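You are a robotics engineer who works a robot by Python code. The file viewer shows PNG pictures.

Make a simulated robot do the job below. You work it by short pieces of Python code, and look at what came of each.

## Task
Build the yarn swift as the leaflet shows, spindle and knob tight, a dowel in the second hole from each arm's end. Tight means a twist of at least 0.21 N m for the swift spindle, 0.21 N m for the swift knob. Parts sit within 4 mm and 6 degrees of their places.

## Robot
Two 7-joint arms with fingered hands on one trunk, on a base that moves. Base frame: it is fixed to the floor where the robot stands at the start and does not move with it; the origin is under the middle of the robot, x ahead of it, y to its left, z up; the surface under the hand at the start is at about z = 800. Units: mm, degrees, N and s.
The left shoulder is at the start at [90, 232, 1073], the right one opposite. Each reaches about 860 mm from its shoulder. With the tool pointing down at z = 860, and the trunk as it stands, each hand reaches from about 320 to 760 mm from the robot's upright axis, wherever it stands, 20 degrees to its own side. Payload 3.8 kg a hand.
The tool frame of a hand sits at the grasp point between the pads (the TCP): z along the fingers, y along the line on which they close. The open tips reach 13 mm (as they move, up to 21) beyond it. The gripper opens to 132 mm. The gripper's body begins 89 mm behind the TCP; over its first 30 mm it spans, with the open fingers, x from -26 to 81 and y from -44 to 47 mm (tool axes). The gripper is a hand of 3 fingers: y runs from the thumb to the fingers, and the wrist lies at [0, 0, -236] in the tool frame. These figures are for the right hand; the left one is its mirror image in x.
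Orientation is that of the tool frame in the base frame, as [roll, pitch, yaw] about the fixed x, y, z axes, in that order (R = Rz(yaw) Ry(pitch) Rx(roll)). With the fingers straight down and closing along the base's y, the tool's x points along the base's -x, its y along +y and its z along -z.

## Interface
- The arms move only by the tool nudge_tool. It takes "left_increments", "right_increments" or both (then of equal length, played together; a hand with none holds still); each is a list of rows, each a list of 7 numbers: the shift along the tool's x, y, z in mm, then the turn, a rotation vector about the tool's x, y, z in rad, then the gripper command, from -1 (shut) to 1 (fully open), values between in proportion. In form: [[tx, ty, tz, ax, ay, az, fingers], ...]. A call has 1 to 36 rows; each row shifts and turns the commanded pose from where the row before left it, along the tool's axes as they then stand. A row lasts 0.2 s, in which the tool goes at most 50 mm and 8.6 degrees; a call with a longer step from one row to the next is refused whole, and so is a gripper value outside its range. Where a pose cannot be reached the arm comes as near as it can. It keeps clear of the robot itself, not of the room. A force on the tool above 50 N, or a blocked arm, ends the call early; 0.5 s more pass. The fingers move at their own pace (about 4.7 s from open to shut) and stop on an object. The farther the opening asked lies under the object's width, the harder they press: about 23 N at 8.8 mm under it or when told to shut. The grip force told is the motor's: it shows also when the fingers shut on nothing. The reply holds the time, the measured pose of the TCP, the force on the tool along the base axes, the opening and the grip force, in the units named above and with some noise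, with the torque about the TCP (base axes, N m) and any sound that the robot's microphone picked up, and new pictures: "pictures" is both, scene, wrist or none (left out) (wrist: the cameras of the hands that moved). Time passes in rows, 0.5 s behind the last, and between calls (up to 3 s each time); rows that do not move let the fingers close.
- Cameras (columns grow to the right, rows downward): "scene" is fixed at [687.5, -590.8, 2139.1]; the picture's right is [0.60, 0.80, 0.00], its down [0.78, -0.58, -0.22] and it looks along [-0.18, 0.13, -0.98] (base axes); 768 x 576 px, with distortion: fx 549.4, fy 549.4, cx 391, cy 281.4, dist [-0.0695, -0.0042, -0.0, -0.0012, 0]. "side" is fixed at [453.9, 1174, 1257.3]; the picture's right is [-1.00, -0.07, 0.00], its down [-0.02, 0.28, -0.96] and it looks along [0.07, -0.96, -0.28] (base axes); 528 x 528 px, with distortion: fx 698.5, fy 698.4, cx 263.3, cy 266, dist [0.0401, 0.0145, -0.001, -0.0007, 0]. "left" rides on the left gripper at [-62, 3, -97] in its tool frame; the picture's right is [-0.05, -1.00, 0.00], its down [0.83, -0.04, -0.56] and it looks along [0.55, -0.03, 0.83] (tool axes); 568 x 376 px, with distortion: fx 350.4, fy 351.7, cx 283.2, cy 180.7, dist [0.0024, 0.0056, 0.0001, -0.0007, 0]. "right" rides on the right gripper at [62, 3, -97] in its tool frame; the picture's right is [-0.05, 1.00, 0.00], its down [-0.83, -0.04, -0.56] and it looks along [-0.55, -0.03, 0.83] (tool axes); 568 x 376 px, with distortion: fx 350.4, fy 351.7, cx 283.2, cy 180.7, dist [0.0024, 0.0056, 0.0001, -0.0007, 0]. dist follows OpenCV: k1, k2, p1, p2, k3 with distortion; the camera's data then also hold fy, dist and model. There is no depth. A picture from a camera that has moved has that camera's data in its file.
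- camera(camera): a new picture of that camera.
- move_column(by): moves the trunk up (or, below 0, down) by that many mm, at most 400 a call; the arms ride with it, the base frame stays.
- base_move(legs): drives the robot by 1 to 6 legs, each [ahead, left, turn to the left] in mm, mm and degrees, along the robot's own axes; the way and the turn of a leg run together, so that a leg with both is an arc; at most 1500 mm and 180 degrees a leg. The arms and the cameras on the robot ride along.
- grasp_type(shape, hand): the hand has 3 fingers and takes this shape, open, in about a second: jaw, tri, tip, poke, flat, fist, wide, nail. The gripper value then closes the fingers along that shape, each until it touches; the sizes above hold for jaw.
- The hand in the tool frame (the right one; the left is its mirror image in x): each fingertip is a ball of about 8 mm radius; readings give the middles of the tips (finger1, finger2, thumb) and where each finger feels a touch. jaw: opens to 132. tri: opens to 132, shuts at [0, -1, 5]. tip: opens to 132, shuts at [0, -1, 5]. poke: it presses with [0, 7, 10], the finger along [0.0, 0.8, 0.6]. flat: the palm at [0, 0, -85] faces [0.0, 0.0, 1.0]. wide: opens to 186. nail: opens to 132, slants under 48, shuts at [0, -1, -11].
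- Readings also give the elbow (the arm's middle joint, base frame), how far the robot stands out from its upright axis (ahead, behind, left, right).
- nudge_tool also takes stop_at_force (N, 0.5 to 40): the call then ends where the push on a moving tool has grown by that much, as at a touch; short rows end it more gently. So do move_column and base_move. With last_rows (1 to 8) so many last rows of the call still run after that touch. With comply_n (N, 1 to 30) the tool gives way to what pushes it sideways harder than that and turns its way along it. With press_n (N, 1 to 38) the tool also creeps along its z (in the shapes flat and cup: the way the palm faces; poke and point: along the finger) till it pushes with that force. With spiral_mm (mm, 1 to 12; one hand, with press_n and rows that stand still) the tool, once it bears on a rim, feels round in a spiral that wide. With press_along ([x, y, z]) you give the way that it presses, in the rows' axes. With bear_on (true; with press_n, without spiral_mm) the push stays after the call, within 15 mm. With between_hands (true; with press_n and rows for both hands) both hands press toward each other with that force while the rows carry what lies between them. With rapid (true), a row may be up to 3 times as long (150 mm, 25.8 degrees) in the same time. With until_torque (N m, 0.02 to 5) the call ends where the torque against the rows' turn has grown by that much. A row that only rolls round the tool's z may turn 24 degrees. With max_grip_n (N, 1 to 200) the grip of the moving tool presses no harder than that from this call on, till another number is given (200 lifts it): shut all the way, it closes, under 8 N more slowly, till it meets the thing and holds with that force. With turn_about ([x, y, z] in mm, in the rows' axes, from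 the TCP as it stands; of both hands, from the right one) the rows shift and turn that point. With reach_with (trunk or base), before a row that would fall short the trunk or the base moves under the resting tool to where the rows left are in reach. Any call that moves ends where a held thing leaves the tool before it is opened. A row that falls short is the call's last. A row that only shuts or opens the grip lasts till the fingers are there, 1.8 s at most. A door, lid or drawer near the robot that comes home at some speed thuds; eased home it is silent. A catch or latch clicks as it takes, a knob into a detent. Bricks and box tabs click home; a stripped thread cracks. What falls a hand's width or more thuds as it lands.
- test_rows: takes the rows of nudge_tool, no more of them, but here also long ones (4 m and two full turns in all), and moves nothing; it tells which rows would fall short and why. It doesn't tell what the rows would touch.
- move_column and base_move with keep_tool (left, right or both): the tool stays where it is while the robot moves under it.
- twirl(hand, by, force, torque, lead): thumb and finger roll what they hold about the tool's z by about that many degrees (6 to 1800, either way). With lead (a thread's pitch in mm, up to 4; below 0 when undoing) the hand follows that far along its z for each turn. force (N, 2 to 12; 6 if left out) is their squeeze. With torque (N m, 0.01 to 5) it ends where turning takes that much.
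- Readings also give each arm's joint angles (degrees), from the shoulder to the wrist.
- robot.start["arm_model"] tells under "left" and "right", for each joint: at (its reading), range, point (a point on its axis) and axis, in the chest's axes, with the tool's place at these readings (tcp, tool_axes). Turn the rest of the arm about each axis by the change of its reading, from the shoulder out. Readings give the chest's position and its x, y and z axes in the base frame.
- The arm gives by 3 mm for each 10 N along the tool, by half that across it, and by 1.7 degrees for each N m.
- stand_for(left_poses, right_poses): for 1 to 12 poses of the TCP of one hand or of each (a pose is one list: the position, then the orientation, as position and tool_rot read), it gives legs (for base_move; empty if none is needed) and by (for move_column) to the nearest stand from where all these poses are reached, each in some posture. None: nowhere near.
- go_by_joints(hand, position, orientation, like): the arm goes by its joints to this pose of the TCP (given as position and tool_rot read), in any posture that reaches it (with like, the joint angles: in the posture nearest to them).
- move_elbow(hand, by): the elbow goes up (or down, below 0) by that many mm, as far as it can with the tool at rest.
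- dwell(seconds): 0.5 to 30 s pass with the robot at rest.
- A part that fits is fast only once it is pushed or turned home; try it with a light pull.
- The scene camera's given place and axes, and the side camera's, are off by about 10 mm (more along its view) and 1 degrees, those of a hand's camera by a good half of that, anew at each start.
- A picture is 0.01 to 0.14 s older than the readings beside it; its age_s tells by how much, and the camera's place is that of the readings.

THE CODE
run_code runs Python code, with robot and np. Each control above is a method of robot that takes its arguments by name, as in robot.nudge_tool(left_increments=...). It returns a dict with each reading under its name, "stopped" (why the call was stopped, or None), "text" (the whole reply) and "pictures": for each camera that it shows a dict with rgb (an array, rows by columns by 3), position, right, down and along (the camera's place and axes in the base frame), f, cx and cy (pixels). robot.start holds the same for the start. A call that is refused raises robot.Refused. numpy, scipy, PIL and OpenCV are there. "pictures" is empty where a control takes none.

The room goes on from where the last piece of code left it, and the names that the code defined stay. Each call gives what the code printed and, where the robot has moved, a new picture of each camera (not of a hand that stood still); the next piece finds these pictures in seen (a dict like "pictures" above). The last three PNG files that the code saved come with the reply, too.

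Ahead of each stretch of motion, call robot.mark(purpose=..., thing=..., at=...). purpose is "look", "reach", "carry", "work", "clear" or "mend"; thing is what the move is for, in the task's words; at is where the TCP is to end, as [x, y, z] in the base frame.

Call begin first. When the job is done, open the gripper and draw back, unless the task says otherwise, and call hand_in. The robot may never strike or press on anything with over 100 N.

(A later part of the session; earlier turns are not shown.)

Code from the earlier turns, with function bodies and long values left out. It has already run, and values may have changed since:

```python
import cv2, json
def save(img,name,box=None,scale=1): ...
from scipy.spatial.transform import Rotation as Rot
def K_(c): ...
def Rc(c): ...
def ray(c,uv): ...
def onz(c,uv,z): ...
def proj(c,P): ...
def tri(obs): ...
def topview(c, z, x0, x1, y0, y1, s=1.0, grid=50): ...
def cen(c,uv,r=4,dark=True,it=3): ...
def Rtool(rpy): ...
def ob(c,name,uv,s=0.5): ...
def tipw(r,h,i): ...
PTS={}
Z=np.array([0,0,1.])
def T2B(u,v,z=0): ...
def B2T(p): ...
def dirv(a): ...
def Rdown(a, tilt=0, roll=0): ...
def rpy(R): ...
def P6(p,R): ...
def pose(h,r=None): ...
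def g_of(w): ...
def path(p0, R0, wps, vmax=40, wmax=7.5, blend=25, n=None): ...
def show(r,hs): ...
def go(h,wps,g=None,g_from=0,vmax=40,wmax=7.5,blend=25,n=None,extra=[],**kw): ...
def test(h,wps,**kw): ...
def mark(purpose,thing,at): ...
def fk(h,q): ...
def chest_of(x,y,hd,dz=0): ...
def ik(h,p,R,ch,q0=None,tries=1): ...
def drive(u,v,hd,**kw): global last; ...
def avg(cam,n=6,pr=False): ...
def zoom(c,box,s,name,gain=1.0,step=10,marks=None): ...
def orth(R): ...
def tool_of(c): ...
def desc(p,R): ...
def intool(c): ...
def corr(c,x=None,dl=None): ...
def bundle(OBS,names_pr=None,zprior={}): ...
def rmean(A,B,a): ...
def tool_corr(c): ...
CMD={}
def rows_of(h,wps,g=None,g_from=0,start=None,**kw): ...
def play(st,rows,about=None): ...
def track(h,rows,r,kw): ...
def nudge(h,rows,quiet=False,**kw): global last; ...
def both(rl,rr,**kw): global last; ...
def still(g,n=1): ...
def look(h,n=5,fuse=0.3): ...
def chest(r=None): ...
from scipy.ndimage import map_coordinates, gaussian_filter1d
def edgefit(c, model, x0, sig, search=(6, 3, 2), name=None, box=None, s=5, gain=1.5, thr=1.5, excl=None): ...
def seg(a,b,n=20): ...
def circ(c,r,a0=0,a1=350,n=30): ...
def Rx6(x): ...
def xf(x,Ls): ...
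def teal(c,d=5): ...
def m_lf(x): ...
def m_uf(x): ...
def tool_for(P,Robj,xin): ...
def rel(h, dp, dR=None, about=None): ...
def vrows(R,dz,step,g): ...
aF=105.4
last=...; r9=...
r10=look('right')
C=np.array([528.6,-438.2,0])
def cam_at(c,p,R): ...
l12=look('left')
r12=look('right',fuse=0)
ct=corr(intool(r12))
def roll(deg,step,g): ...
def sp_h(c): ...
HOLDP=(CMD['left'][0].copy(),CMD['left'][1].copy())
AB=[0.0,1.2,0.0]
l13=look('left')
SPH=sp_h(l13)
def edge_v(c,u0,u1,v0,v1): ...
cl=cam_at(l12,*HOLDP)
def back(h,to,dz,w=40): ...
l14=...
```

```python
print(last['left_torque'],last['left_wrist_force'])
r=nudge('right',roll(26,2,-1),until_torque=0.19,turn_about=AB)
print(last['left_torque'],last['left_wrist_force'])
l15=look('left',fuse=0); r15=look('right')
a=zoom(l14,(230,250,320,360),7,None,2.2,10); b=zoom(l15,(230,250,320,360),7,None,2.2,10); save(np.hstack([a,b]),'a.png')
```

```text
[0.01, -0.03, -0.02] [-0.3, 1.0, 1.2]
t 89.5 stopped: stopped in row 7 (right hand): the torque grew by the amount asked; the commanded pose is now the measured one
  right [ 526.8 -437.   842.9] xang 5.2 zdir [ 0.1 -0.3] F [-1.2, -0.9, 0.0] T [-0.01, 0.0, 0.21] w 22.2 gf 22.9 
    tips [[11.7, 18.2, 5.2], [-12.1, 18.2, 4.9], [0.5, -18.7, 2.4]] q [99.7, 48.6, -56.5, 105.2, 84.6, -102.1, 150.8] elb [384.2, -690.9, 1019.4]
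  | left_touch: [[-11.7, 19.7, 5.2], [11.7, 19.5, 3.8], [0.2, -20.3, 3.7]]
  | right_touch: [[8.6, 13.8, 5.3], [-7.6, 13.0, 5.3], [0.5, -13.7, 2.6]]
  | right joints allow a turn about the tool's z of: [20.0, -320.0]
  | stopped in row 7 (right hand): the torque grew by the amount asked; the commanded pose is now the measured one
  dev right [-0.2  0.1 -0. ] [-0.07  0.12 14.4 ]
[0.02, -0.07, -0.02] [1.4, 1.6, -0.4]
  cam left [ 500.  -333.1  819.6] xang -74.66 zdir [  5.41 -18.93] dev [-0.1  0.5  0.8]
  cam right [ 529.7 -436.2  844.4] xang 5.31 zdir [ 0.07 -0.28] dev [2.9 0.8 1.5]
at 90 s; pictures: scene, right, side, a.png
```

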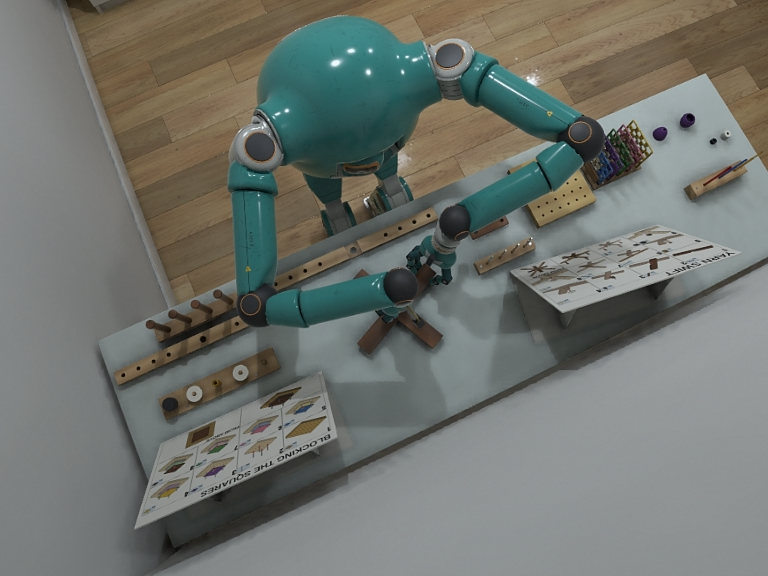

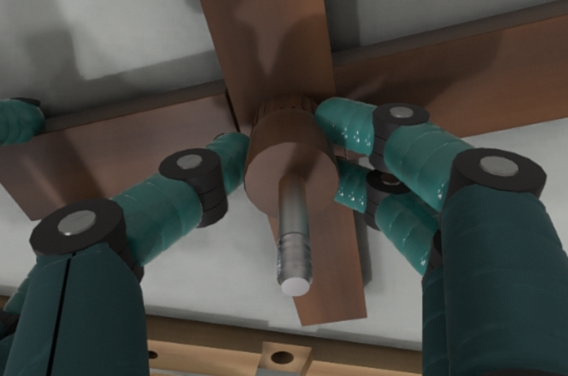

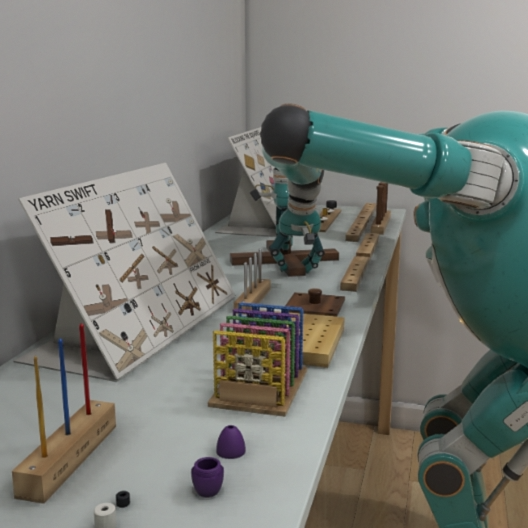

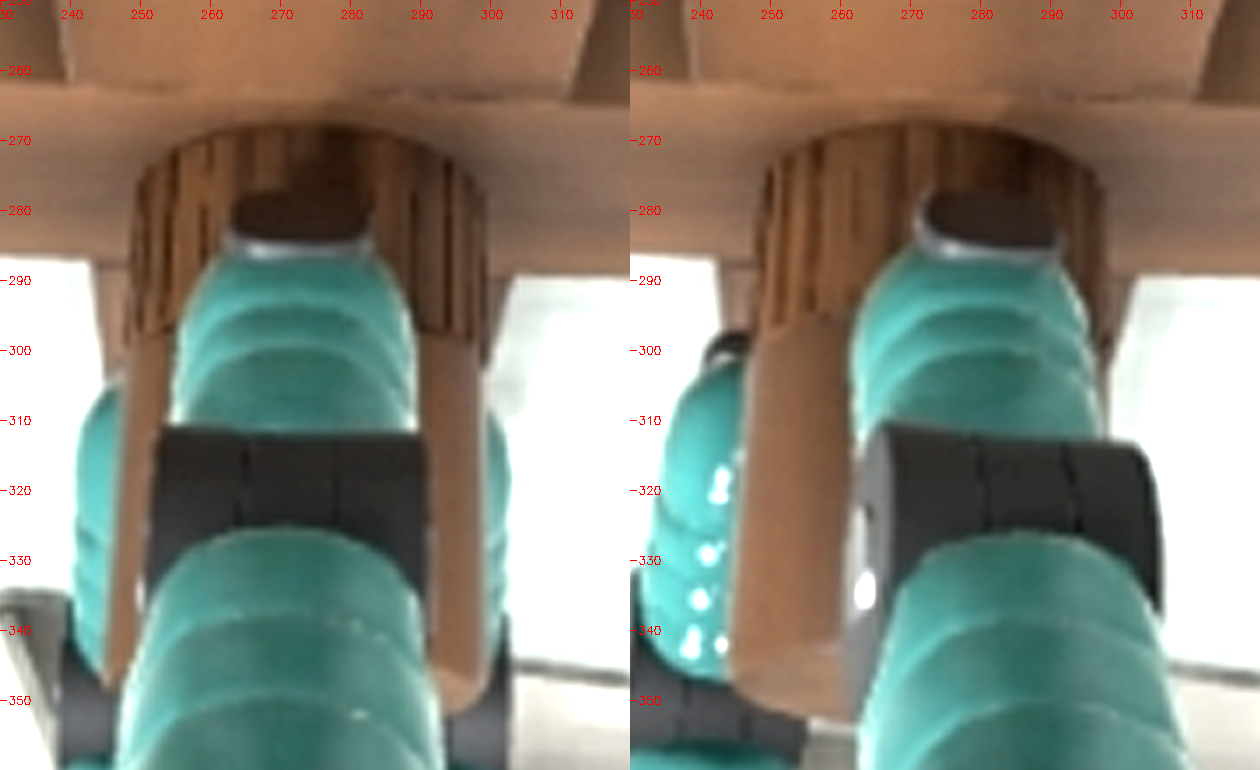

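```python
r=nudge('right',roll(8,2,-1),until_torque=0.3,turn_about=AB)
print(last['left_torque'],last['left_wrist_force'])
l16=look('left',fuse=0); r16=look('right')
save(np.vstack([zoom(c,(240,85,340,125),10,None,3,10) for c in (r15,r16)]),'a.png')
```

```text
t 91.0 stopped: None
  right [ 526.9 -437.   842.8] xang -2.5 zdir [-0.  -0.4] F [-4.3, -0.8, 0.1] T [0.0, -0.02, 0.45] w 22.5 gf 22.8 
    tips [[11.7, 18.2, 5.2], [-12.3, 17.2, 5.4], [0.5, -18.7, 2.4]] q [99.5, 48.3, -56.2, 105.0, 84.4, -102.6, 158.5] elb [382.7, -692.7, 1018.0]
  | left_touch: [[-10.7, 19.4, 4.7], [12.4, 20.0, 3.9], [0.3, -19.8, 4.3]]
  | right_touch: [[8.5, 13.9, 4.9], [-8.1, 13.7, 5.3], [1.1, -12.8, 2.8]]
  | right joints allow a turn about the tool's z of: [10.0, -330.0]
  dev right [-0.9 -0.3 -0.6] [-0.11  0.13  0.27]
[0.04, -0.03, -0.08] [3.4, 0.5, -0.4]
  cam left [ 500.4 -333.   819.6] xang -74.75 zdir [  5.43 -18.92] dev [0.3 0.6 0.8]
  cam right [ 529.1 -436.2  844.1] xang -2.45 zdir [-0.04 -0.36] dev [1.4 0.6 0.9]
at 91 s; pictures: scene, right, side, a.png
```

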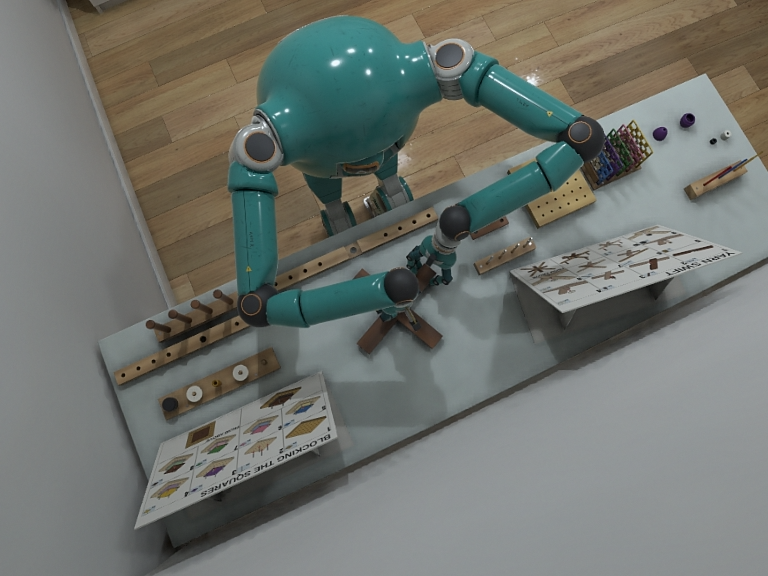

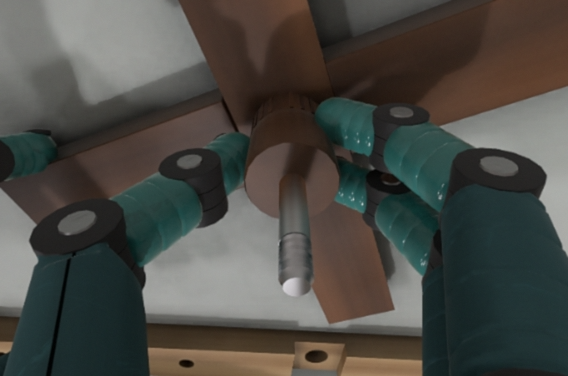

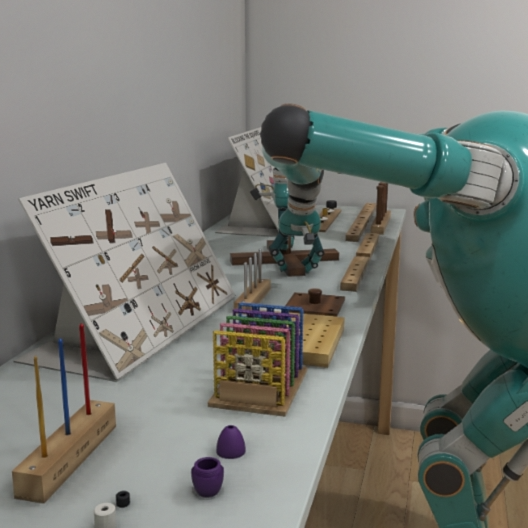

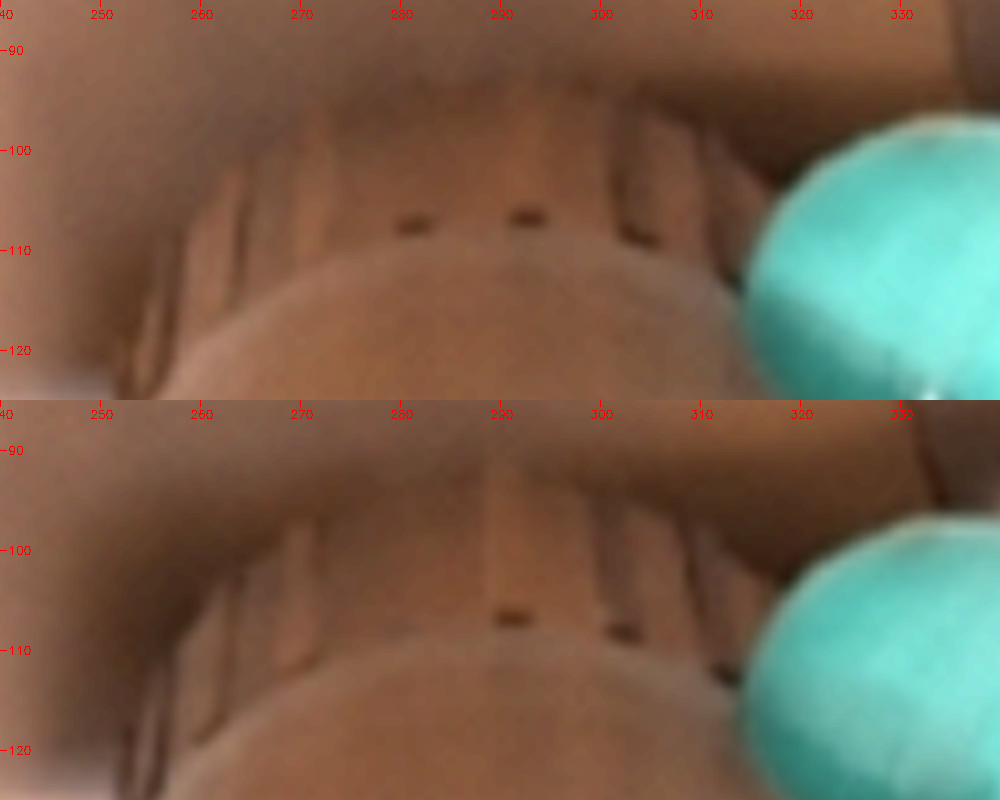

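```python
ct=corr(intool(r10)); p10=np.array([452.7,-777.3,847.2])
w=edgefit(cam_at(r10,p10,tool_of(r10)[1]),lambda x:[circ(x[:3],19),circ(x[:3],x[3])],list(PTS['w1'])+[5],[3,3,3,1])
w=edgefit(corr(r9),lambda x:[circ(x[:3],19),circ(x[:3],x[3])],list(PTS['w1'])+[5],[3,3,3,1])
p,R=CMD['right']; Rw=Rdown(125); w1=PTS['w1'].copy(); hv=w1*[1,1,0]+Z*880
G=g_of(54)
rows=[[0,0,0,0,0,np.radians(-2),-1]]+still(G)+rows_of('right',[(p+Z*95,Rdown(30)),(hv+Z*45,Rdown(118)),(hv,Rw)],start=play((p,R),[[0,0,0,0,0,np.radians(-2),-1]]),g=G,wmax=8.3,blend=25)
t=robot.test_rows(right_increments=[[float(a) for a in k] for k in rows])['text']; print(t,len(rows))
if t.startswith('every'):
    mark('reach','first washer',w1+Z*3)
    r=nudge('right',rows); r17=look('right'); l17=look('left',fuse=0)
    zoom(r17,(80,0,400,220),4.5,'a.png',1.3,10,proj(corr(r17),list(PTS.values())))
```

```text
fit [ 440.16 -835.17  821.62    5.12] n 56 / 60 med px 0.54
fit [ 441.18 -835.79  821.78    5.17] n 56 / 60 med px 0.2
every row is in reach
right fingertips at the last pose, as now bent (base frame): [[445.0, -815.0, 873.0], [458.0, -835.0, 873.0], [422.0, -845.0, 875.0]] 20
t 96.3 stopped: None
  right [ 438.6 -835.2  876.9] xang 124.4 zdir [-0.1  0.4] F [-0.3, -1.3, 0.5] T [0.01, 0.0, 0.02] w 54.1 gf 0.0 
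    tips [[12.0, 35.0, 4.7], [-12.3, 34.7, 3.8], [0.2, -36.2, 3.8]] q [81.3, 104.4, -54.2, 95.4, 103.5, -86.0, -29.7] elb [142.3, -830.5, 1128.0]
  | left_touch: [[-12.1, 19.9, 5.1], [12.6, 19.4, 4.0], [0.1, -20.1, 4.1]]
  | right joints allow a turn about the tool's z of: [200.0, -140.0]
  dev right [-2.5  0.7 -3.1] [ 0.39  0.15 -0.6 ]
  cam right [ 437.9 -833.8  878.4] xang 124.38 zdir [-0.1   0.45] dev [-2.5  1.9 -0.6]
  cam left [ 499.9 -333.1  819.5] xang -74.63 zdir [  5.39 -18.94] dev [-0.2  0.5  0.7]
at 96 s; pictures: scene, right, side, a.png
```

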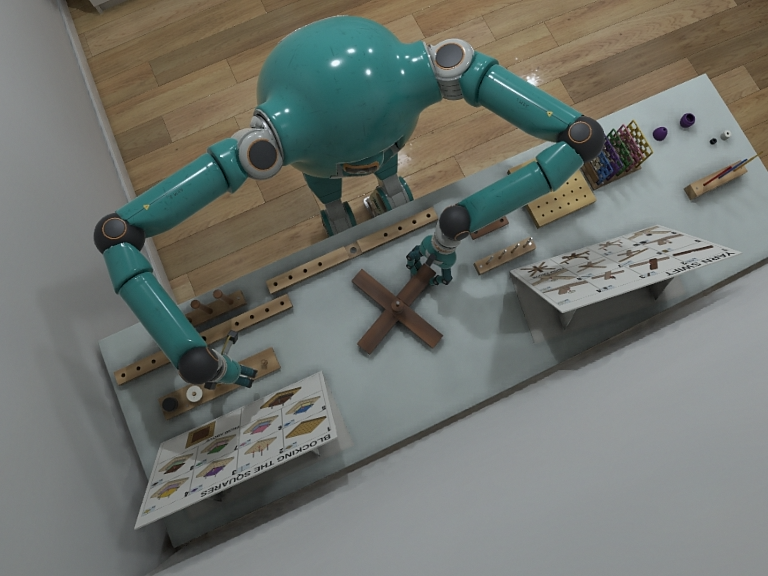

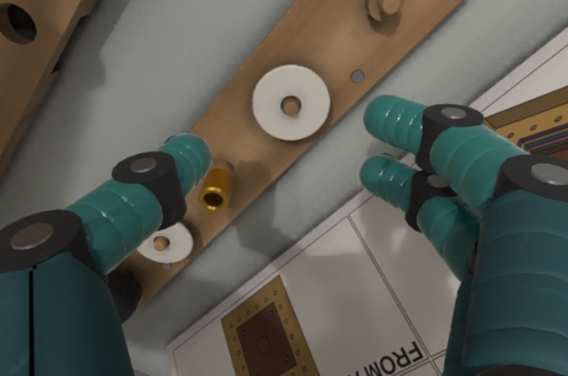

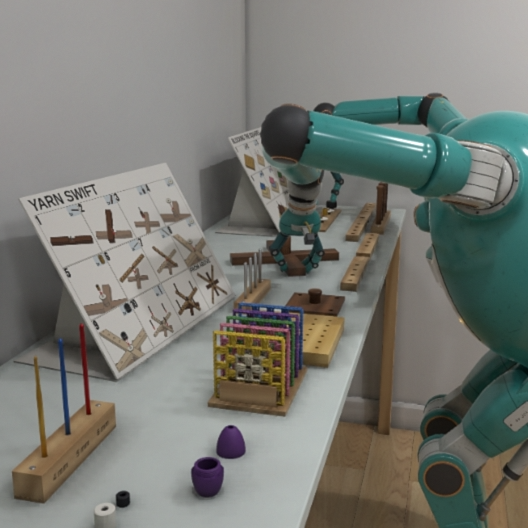

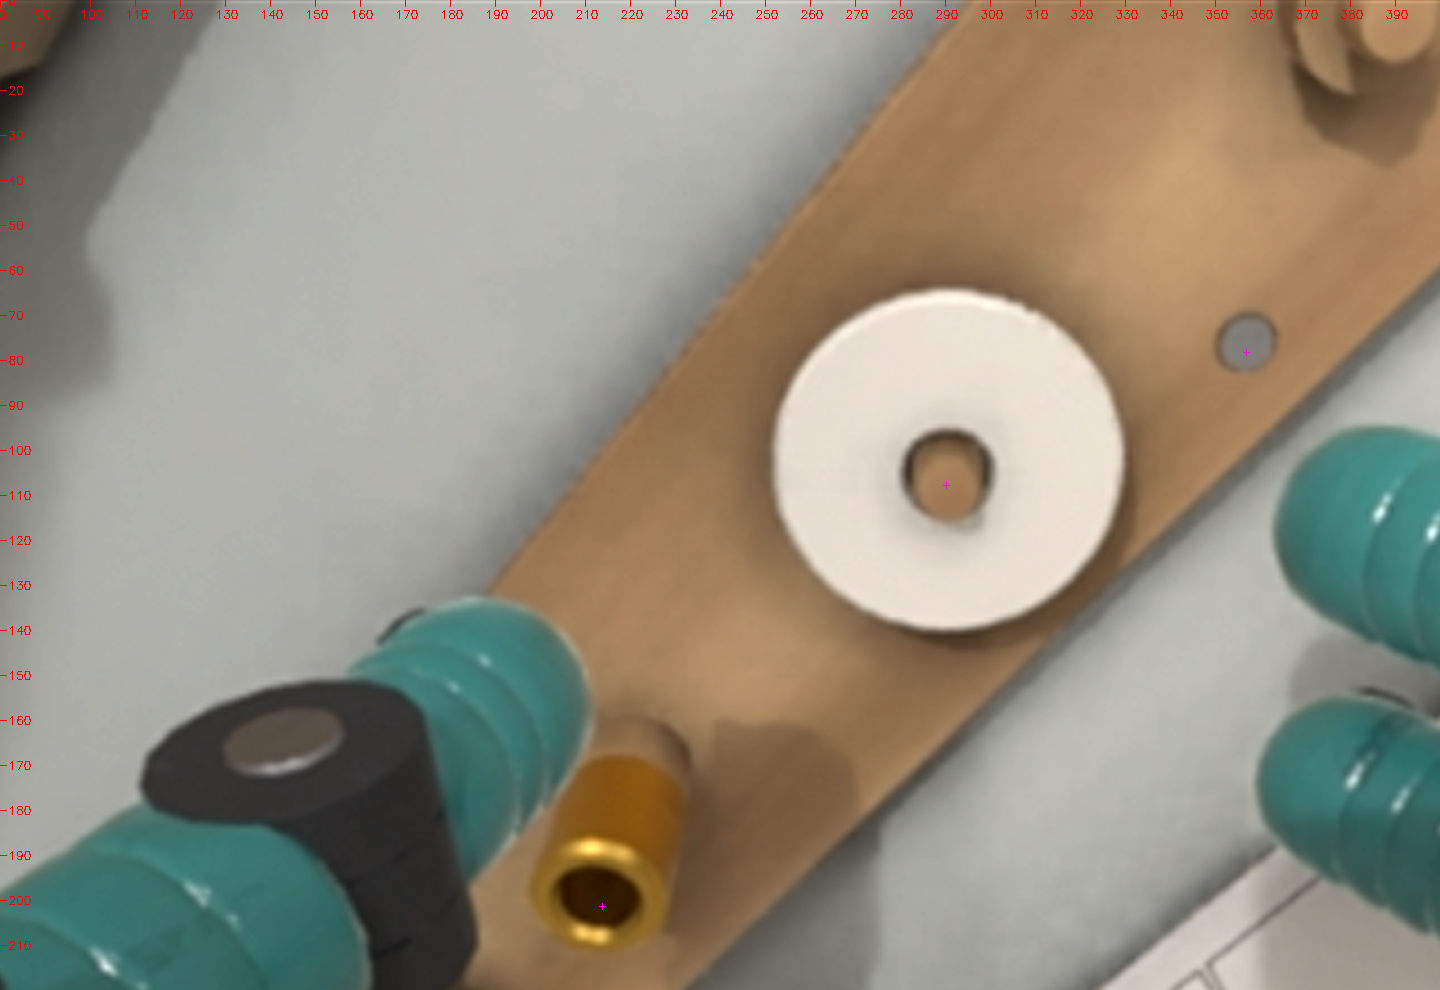

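```python
def m_disc(cpos,t,r,up=1):
    def m(x):
        a=np.degrees(np.arctan2(cpos[1]-x[1],cpos[0]-x[0])); tt=x[3] if t is None else t
        return [circ(x[:3],r,a+95,a+265,24),circ(x[:3]-up*Z*tt,r,a-55,a+55,16)]
    return m
for nm,c,tz,g0 in (('r9',r9,935.5,None),('r10',r10,847.2,None),('r17',r17,878.3,None)):
    p,R=tool_of(c); p[2]=tz; cw=cam_at(c,p,R)
    for rr in (18.5,19,19.5):
        print(nm,rr,end=' '); edgefit(cw,m_disc(cw['position'],None,rr),list(PTS['w1'])+[3],[3,3,5,3])
ct=corr(intool(r17)); xw=edgefit(ct,m_disc(ct['position'],None,19,-1),[0,1,57,3],[3,3,5,3],name='a.png',s=8,gain=1)
zoom(avg('side'),(305,195,345,235),20,'b.png',1.3,5)
```

```text
r9 18.5 fit [ 440.26 -835.59  825.      2.64] n 36 / 40 med px 0.11
r9 19 fit [ 441.29 -836.71  820.03    1.95] n 36 / 40 med px 0.1
r9 19.5 fit [ 442.3  -837.77  815.21    1.13] n 36 / 40 med px 0.1
r10 18.5 fit [ 439.15 -834.46  823.77    2.16] n 40 / 40 med px 0.1
r10 19 fit [ 440.39 -835.69  820.39    2.1 ] n 40 / 40 med px 0.09
r10 19.5 fit [ 441.61 -836.92  817.02    2.03] n 40 / 40 med px 0.08
r17 18.5 fit [ 439.89 -833.62  824.44    1.86] n 40 / 40 med px 0.1
r17 19 fit [ 440.75 -834.88  820.36    1.59] n 40 / 40 med px 0.08
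r17 19.5 fit [ 441.58 -836.11  816.37    1.29] n 40 / 40 med px 0.09
fit [-2.84  1.54 57.58  1.5 ] n 40 / 40 med px 0.1
at 96 s; pictures: a.png, b.png
```

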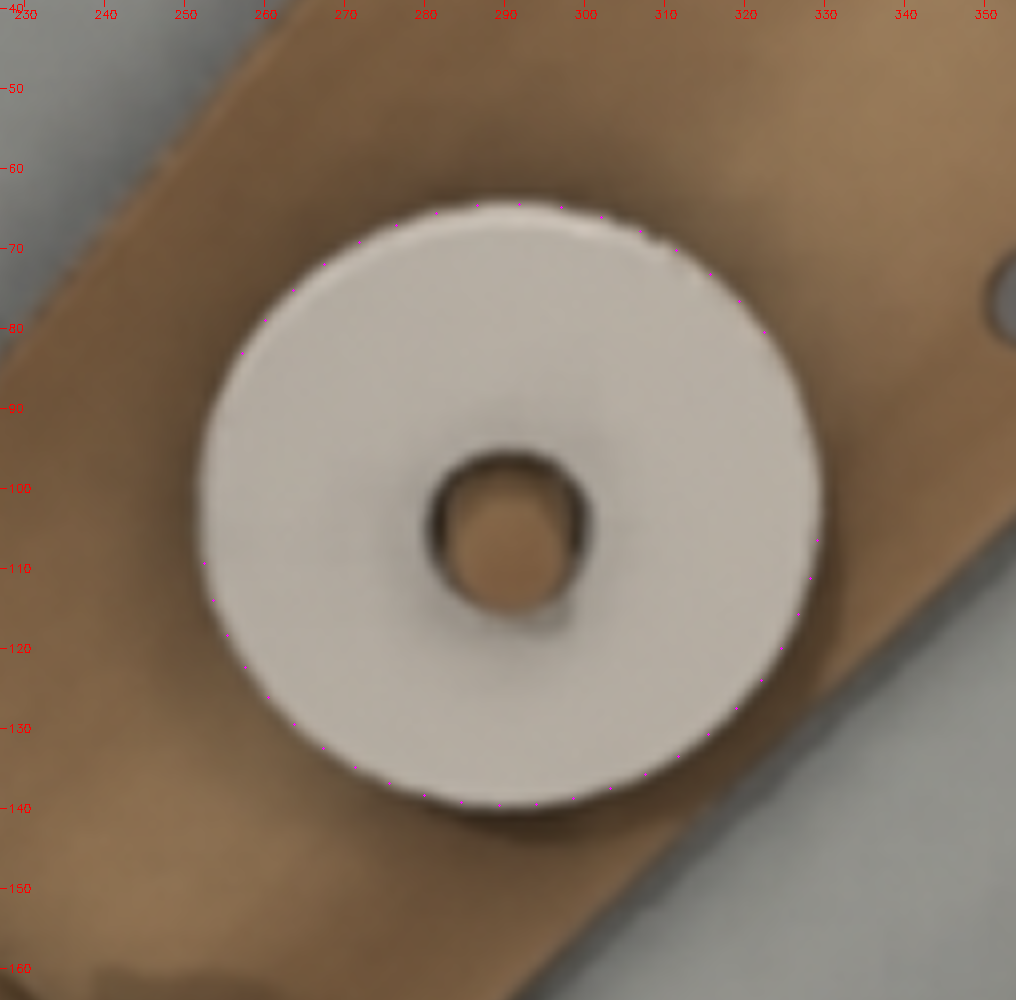

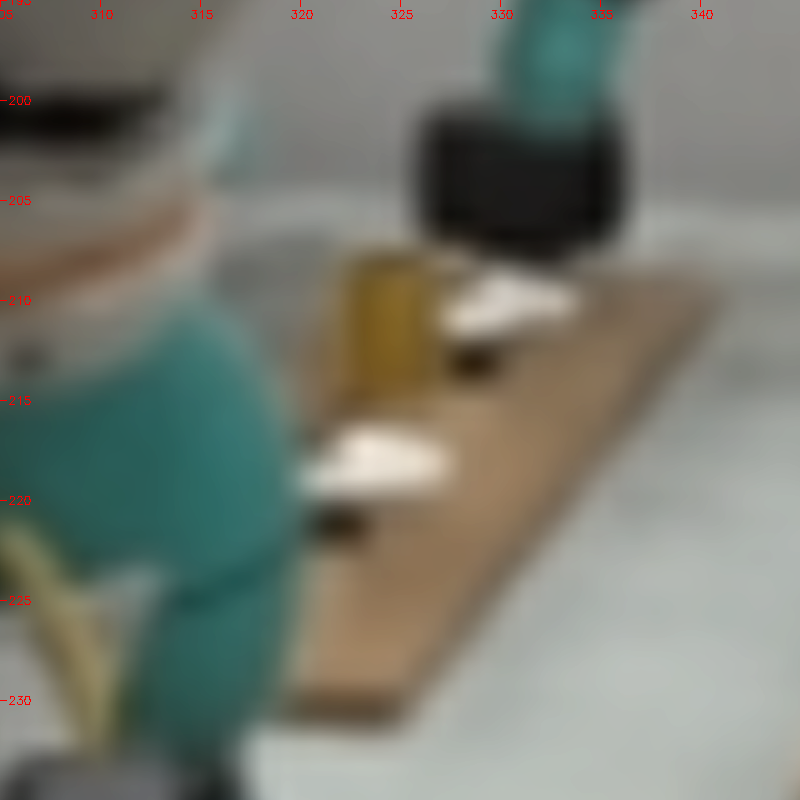

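```python
p,R=tool_of(r17); q,Q=pose('right'); CMD['right']=((p+q)/2,rmean(R,Q,.5)); p,R=CMD['right']
W=p+R@xw[:3]; print(W); tq=W-Rw@np.array([0,0.9,3.3])
mark('reach','first washer',tq)
r=go('right',[(tq,Rw)],g=g_of(46),vmax=22); r18=look('right')
ct=corr(intool(r18)); xw=edgefit(ct,m_disc(ct['position'],2,19,-1),[0,1,3.3],[3,3,5],excl=teal(r18),search=(8,3,2))
if abs(xw[2]-3.3)<1.0 and np.hypot(xw[0],xw[1]-.9)<1.5:
    r=nudge('right',still(-1,2),max_grip_n=10); r19=look('right')
    ct=corr(intool(r19)); xw=edgefit(ct,m_disc(ct['position'],2,19,-1),xw,[3,3,5],excl=teal(r19),name='a.png',gain=1)
```

```text
[ 441.   -835.54  820.07]
t 97.6 stopped: None
  right [ 439.6 -836.8  824.4] xang 124.8 zdir [0.3 0.1] F [-0.1, 0.0, -0.9] T [0.0, 0.01, 0.01] w 45.4 gf 0.1 
    tips [[12.4, 30.1, 5.4], [-12.2, 31.9, 5.4], [0.6, -31.6, 4.0]] q [76.1, 102.5, -56.6, 96.0, 101.0, -78.2, -29.8] elb [144.0, -832.5, 1113.8]
  | left_touch: [[-12.0, 20.5, 5.1], [11.3, 19.5, 4.7], [0.1, -20.4, 3.7]]
  | right joints allow a turn about the tool's z of: [200.0, -140.0]
  dev right [-0.7 -0.7  1. ] [ 0.09 -0.3  -0.2 ]
  cam right [ 440.  -836.3  825.1] xang 124.84 zdir [ 0.32 -0.01] dev [-0.   0.   1.4]
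fit [-0.01  1.62  4.48] n 40 / 40 med px 0.1
at 98 s; pictures: scene, right, side
```

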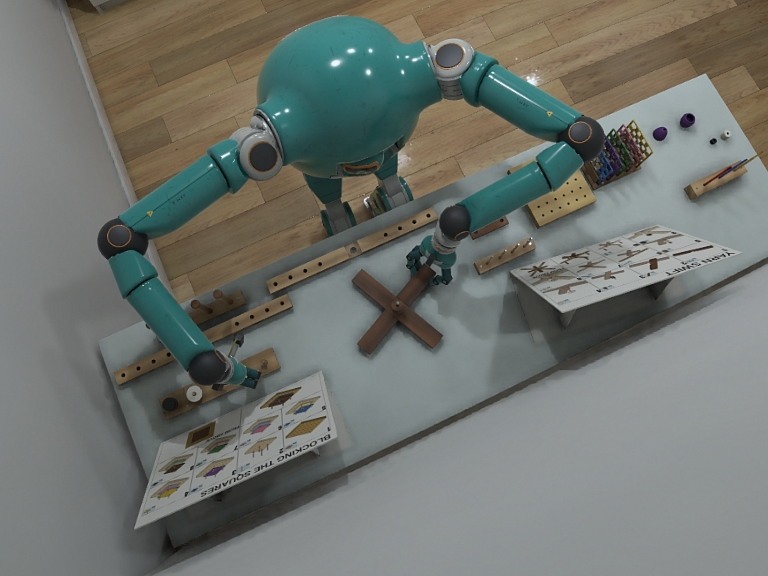

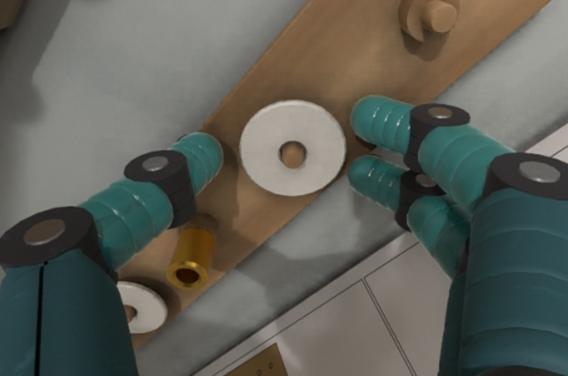

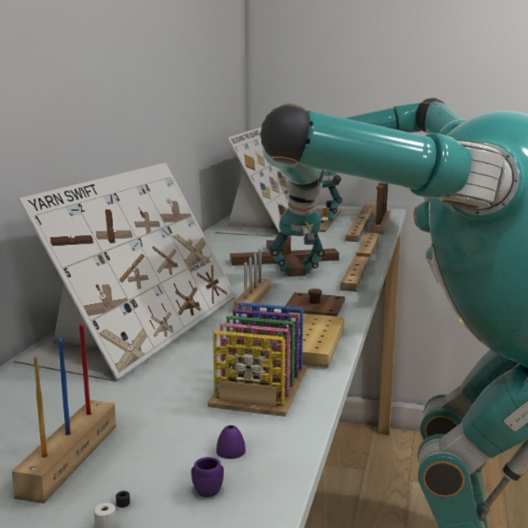

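```python
r=nudge('right',[[0,0.5,1.2,0,0,0,g_of(46)]]+still(-1,2),max_grip_n=10); r19=look('right')
ct=corr(intool(r19)); xw=edgefit(ct,m_disc(ct['position'],2,19,-1),[0,1,3.3],[3,3,5],excl=teal(r19),name='a.png',gain=1)
```

```text
t 99.5 stopped: None
  right [ 437.8 -837.3  822.1] xang 124.7 zdir [0.2 0. ] F [-3.6, -3.0, 0.3] T [0.05, 0.01, -0.02] w 25.7 gf 10.1 
    tips [[12.4, 15.3, 4.8], [-11.6, 15.8, 3.4], [0.3, -19.6, 2.7]] q [75.9, 102.5, -56.7, 96.0, 100.9, -78.1, -29.7] elb [142.1, -832.6, 1116.3]
  | left_mean force: [0.02, 0.61, -0.18]
  | left_touch: [[-11.4, 20.5, 4.6], [12.8, 20.7, 3.8], [-0.3, -19.4, 4.2]]
  | right_mean force: [-1.54, -1.68, -0.09]
  | right_touch: [-, -, [-1.8, -13.9, 1.1]]
  | right joints allow a turn about the tool's z of: [200.0, -140.0]
  dev right [-2.7 -1.3 -0.8] [ 0.02 -0.06 -0.21]
  cam right [ 438.5 -836.7  823.8] xang 124.72 zdir [ 0.09 -0.04] dev [-1.3 -0.4  1.2]
fit [-2.66  3.7   3.6 ] n 14 / 40 med px 0.96
at 99 s; pictures: scene, right, side, a.png
```

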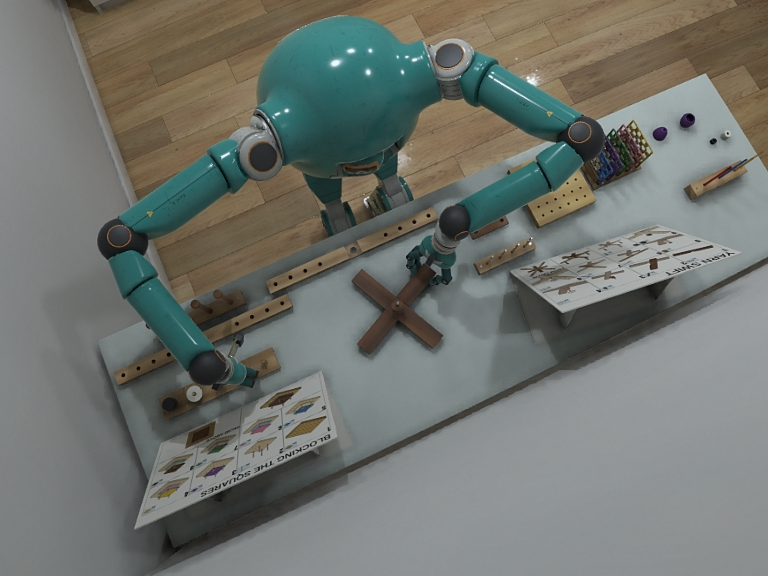

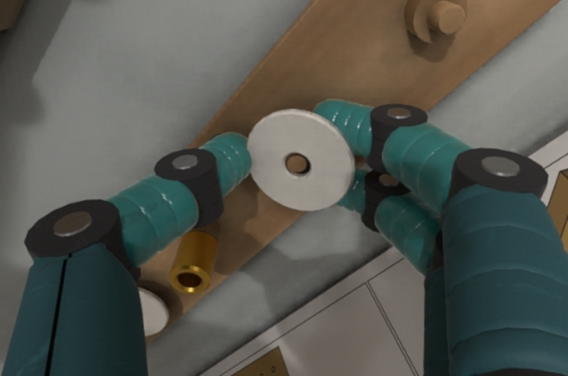

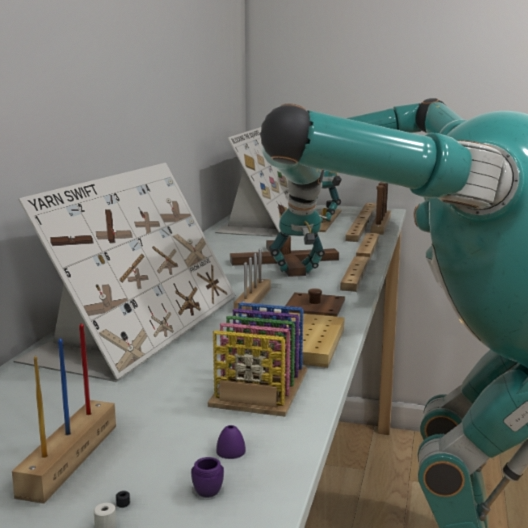

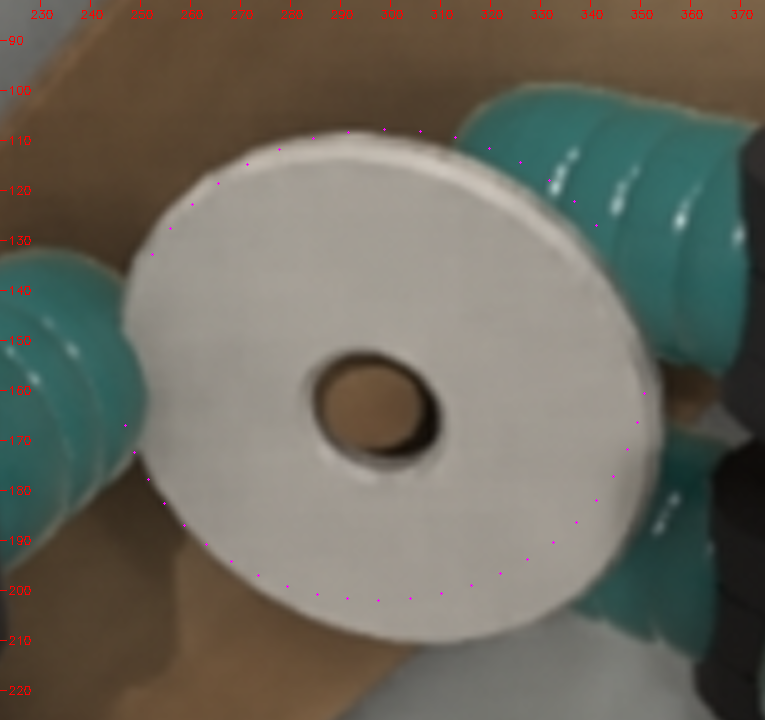

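```python
def m_tilt(x):
    R=Rot.from_euler('xy',x[3:5],degrees=True).as_matrix()
    return [l@R.T+x[:3] for l in (circ((0,0,0),19,120,250,24),circ((0,0,2),19,-50,70,24),circ((0,0,0),19,-75,-62,3))]
xt=edgefit(ct,m_tilt,[0,4,-4,-25,0],[5,5,8,20,20],search=(9,5,3,2),name='a.png',gain=1,s=8)
zoom(r18,(240,0,480,200),6,'b.png',1.5)
zoom(avg('side'),(305,195,345,235),20,'c.png',1.3,5)
c8=corr(intool(r18)); print([(z,proj(c8,[0,1.62,z])[0].round(1).tolist(),proj(ct,[0,1.9,z-1.2])[0].round(1).tolist()) for z in (4,2,0,-2)])
```

```text
fit [ -0.07   2.74  -3.79 -20.18  -1.73] n 51 / 51 med px 0.2
[(4, [292.3, 153.1], [293.1, 154.7]), (2, [292.4, 155.8], [293.2, 157.5]), (0, [292.5, 158.7], [293.3, 160.4]), (-2, [292.5, 161.6], [293.4, 163.4])]
at 99 s; pictures: a.png, b.png, c.png
```

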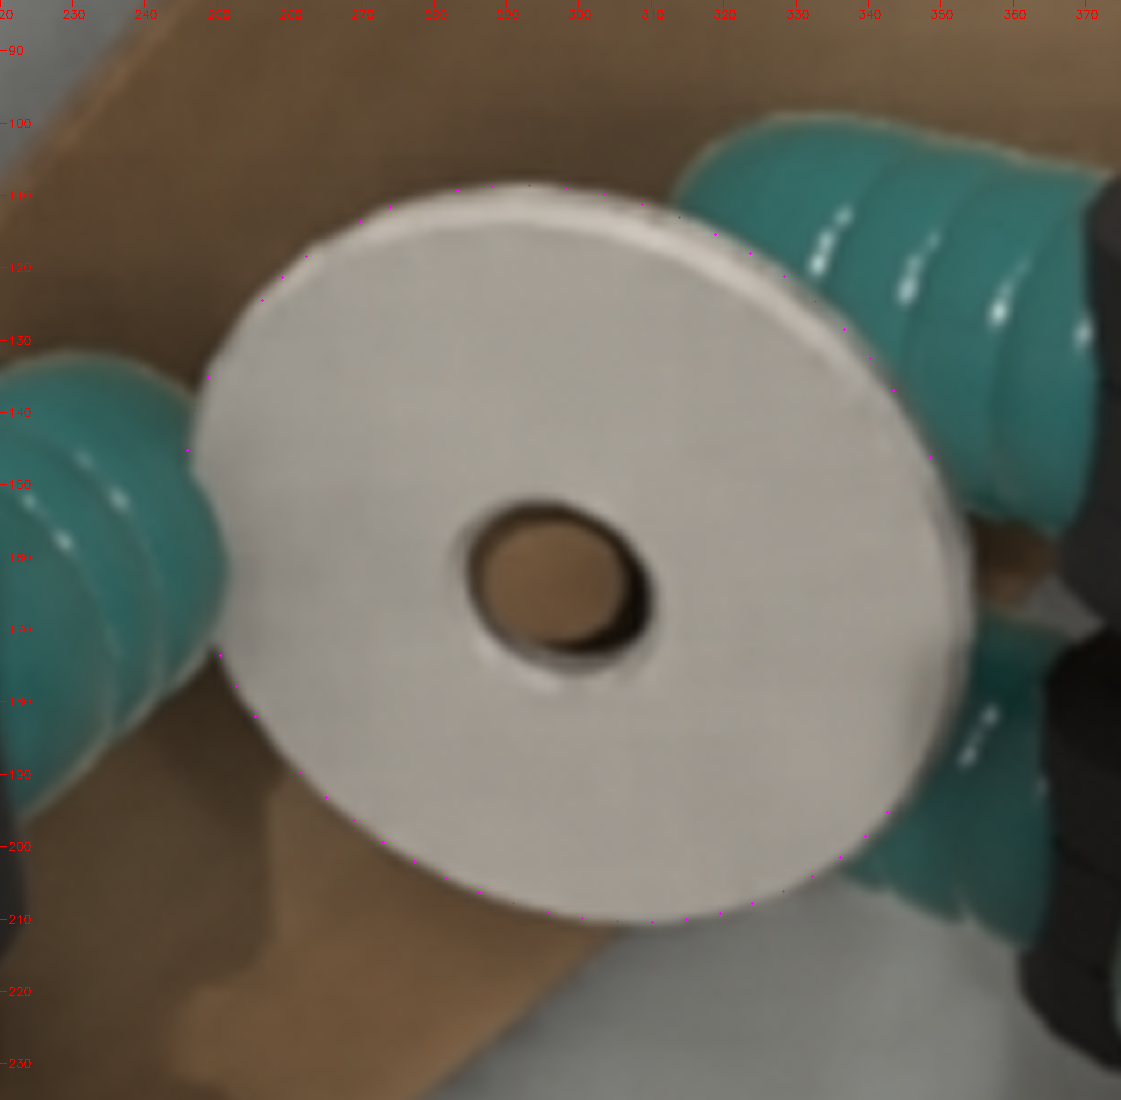

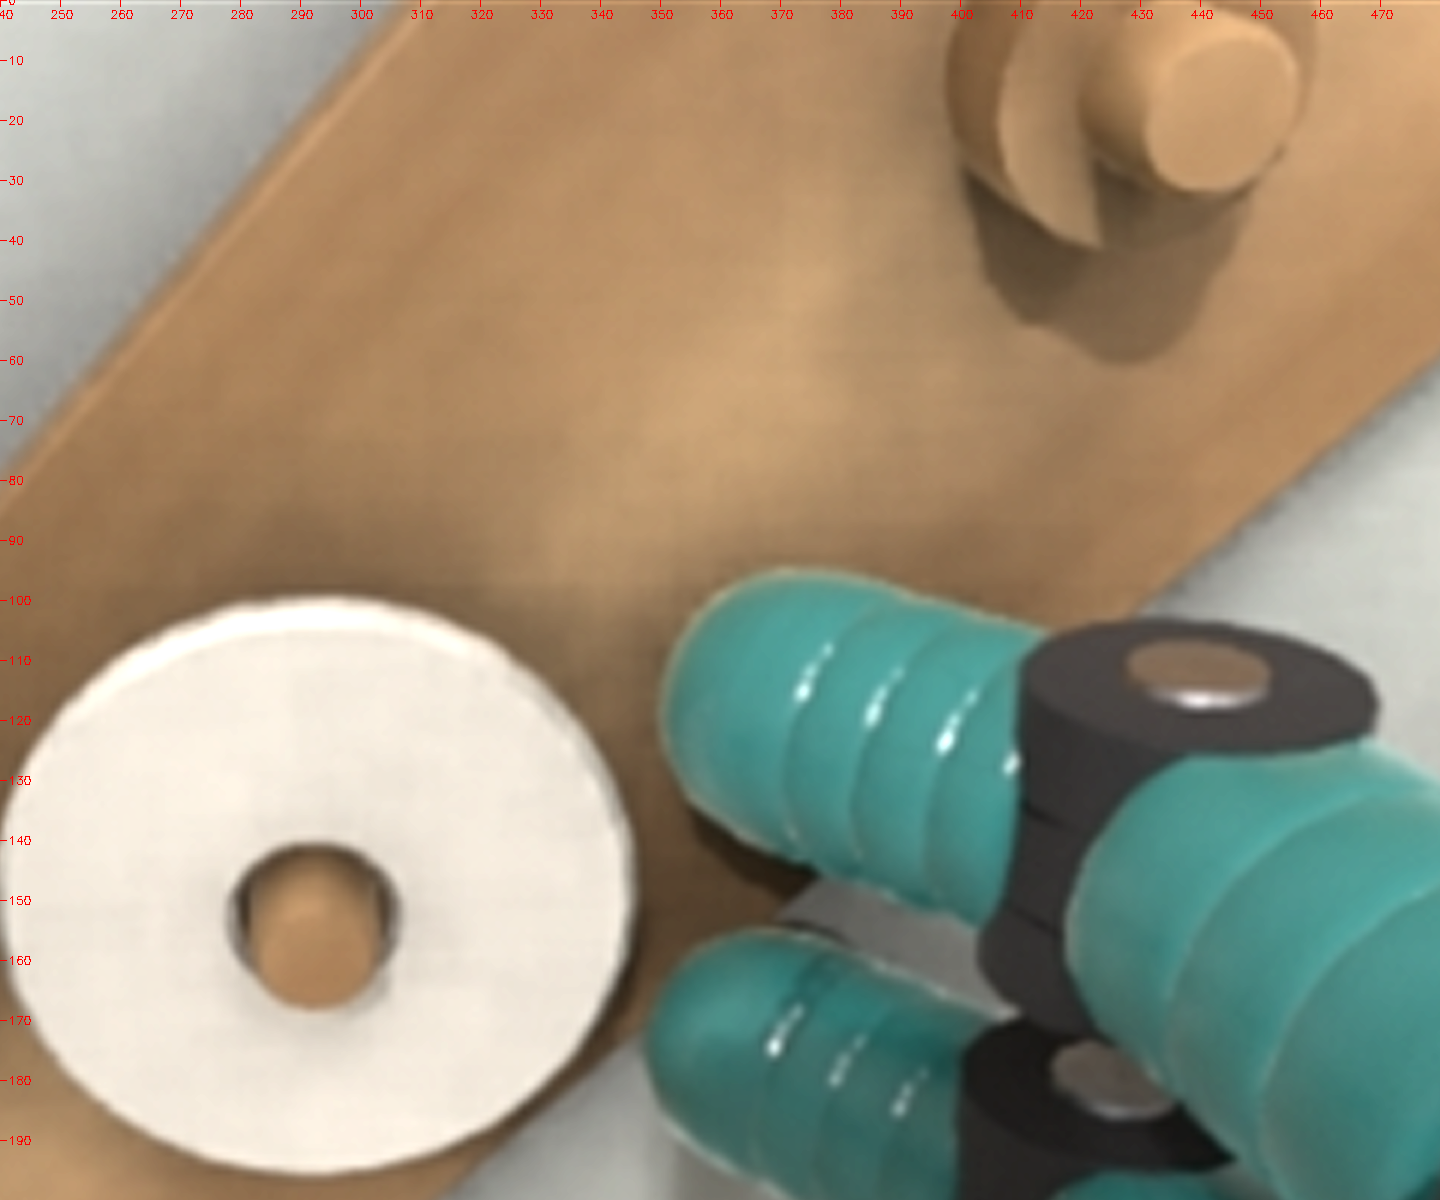

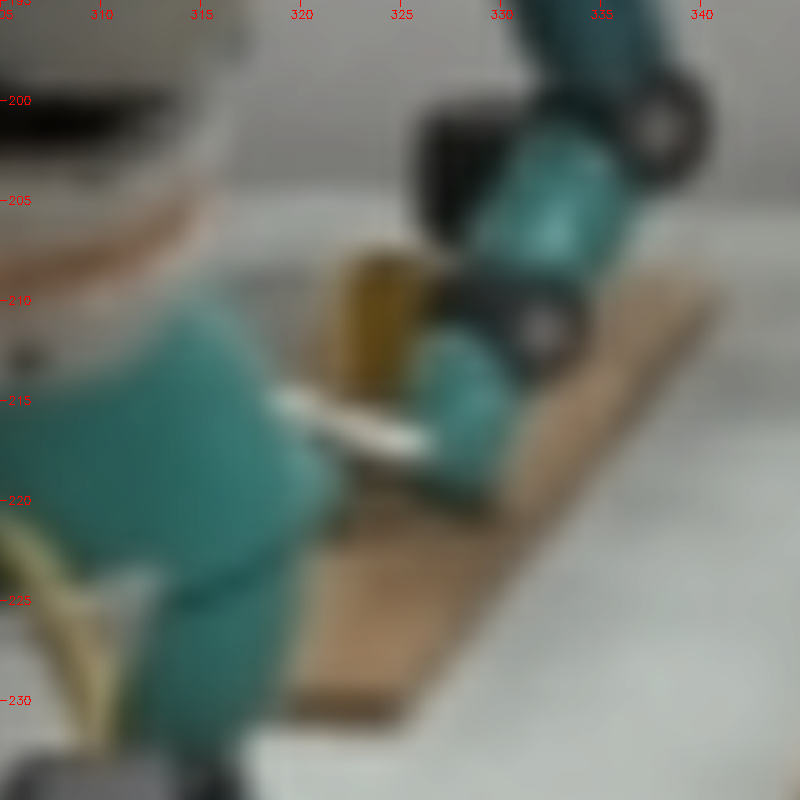

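```python
mark('mend','first washer',CMD['right'][0])
r=nudge('right',still(g_of(43),1),max_grip_n=3); r20=look('right')
ct=corr(intool(r20)); xt=edgefit(ct,m_tilt,[0,1.5,3.3,0,0],[5,5,8,20,20],search=(9,5,3,2),name='a.png',gain=1,s=8)
xw=edgefit(ct,m_disc(ct['position'],2,19,-1),xt[:3],[3,3,5],excl=teal(r20))
```

```text
t 100.8 stopped: None
  right [ 438.3 -837.   822.3] xang 124.7 zdir [0.2 0. ] F [-0.5, -1.1, 0.9] T [-0.04, -0.01, -0.04] w 43.6 gf 0.1 
    tips [[12.1, 29.6, 4.4], [-11.8, 28.5, 4.3], [0.0, -31.4, 4.3]] q [75.9, 102.4, -56.7, 95.9, 100.9, -78.1, -29.7] elb [142.1, -832.6, 1116.3]
  | left_mean force: [-0.08, 0.18, 0.37]
  | left_touch: [[-12.2, 20.2, 4.9], [11.8, 21.0, 3.8], [-0.3, -20.2, 3.5]]
  | right_mean force: [0.03, 0.11, 0.09]
  | right_touch: [-, [-9.9, 27.8, 15.0], -]
  | right joints allow a turn about the tool's z of: [200.0, -140.0]
  dev right [-1.1 -0.6 -0.7] [ 0.03 -0.07 -0.11]
  cam right [ 439.  -836.4  824. ] xang 124.73 zdir [ 0.1  -0.03] dev [-0.1  0.2  1.2]
fit [ 4.31  2.32 -7.91 -6.18  5.85] n 17 / 51 med px 0.85
fit [  5.8    3.38 -12.14] n 21 / 40 med px 0.26
at 101 s; pictures: scene, right, side, a.png
```

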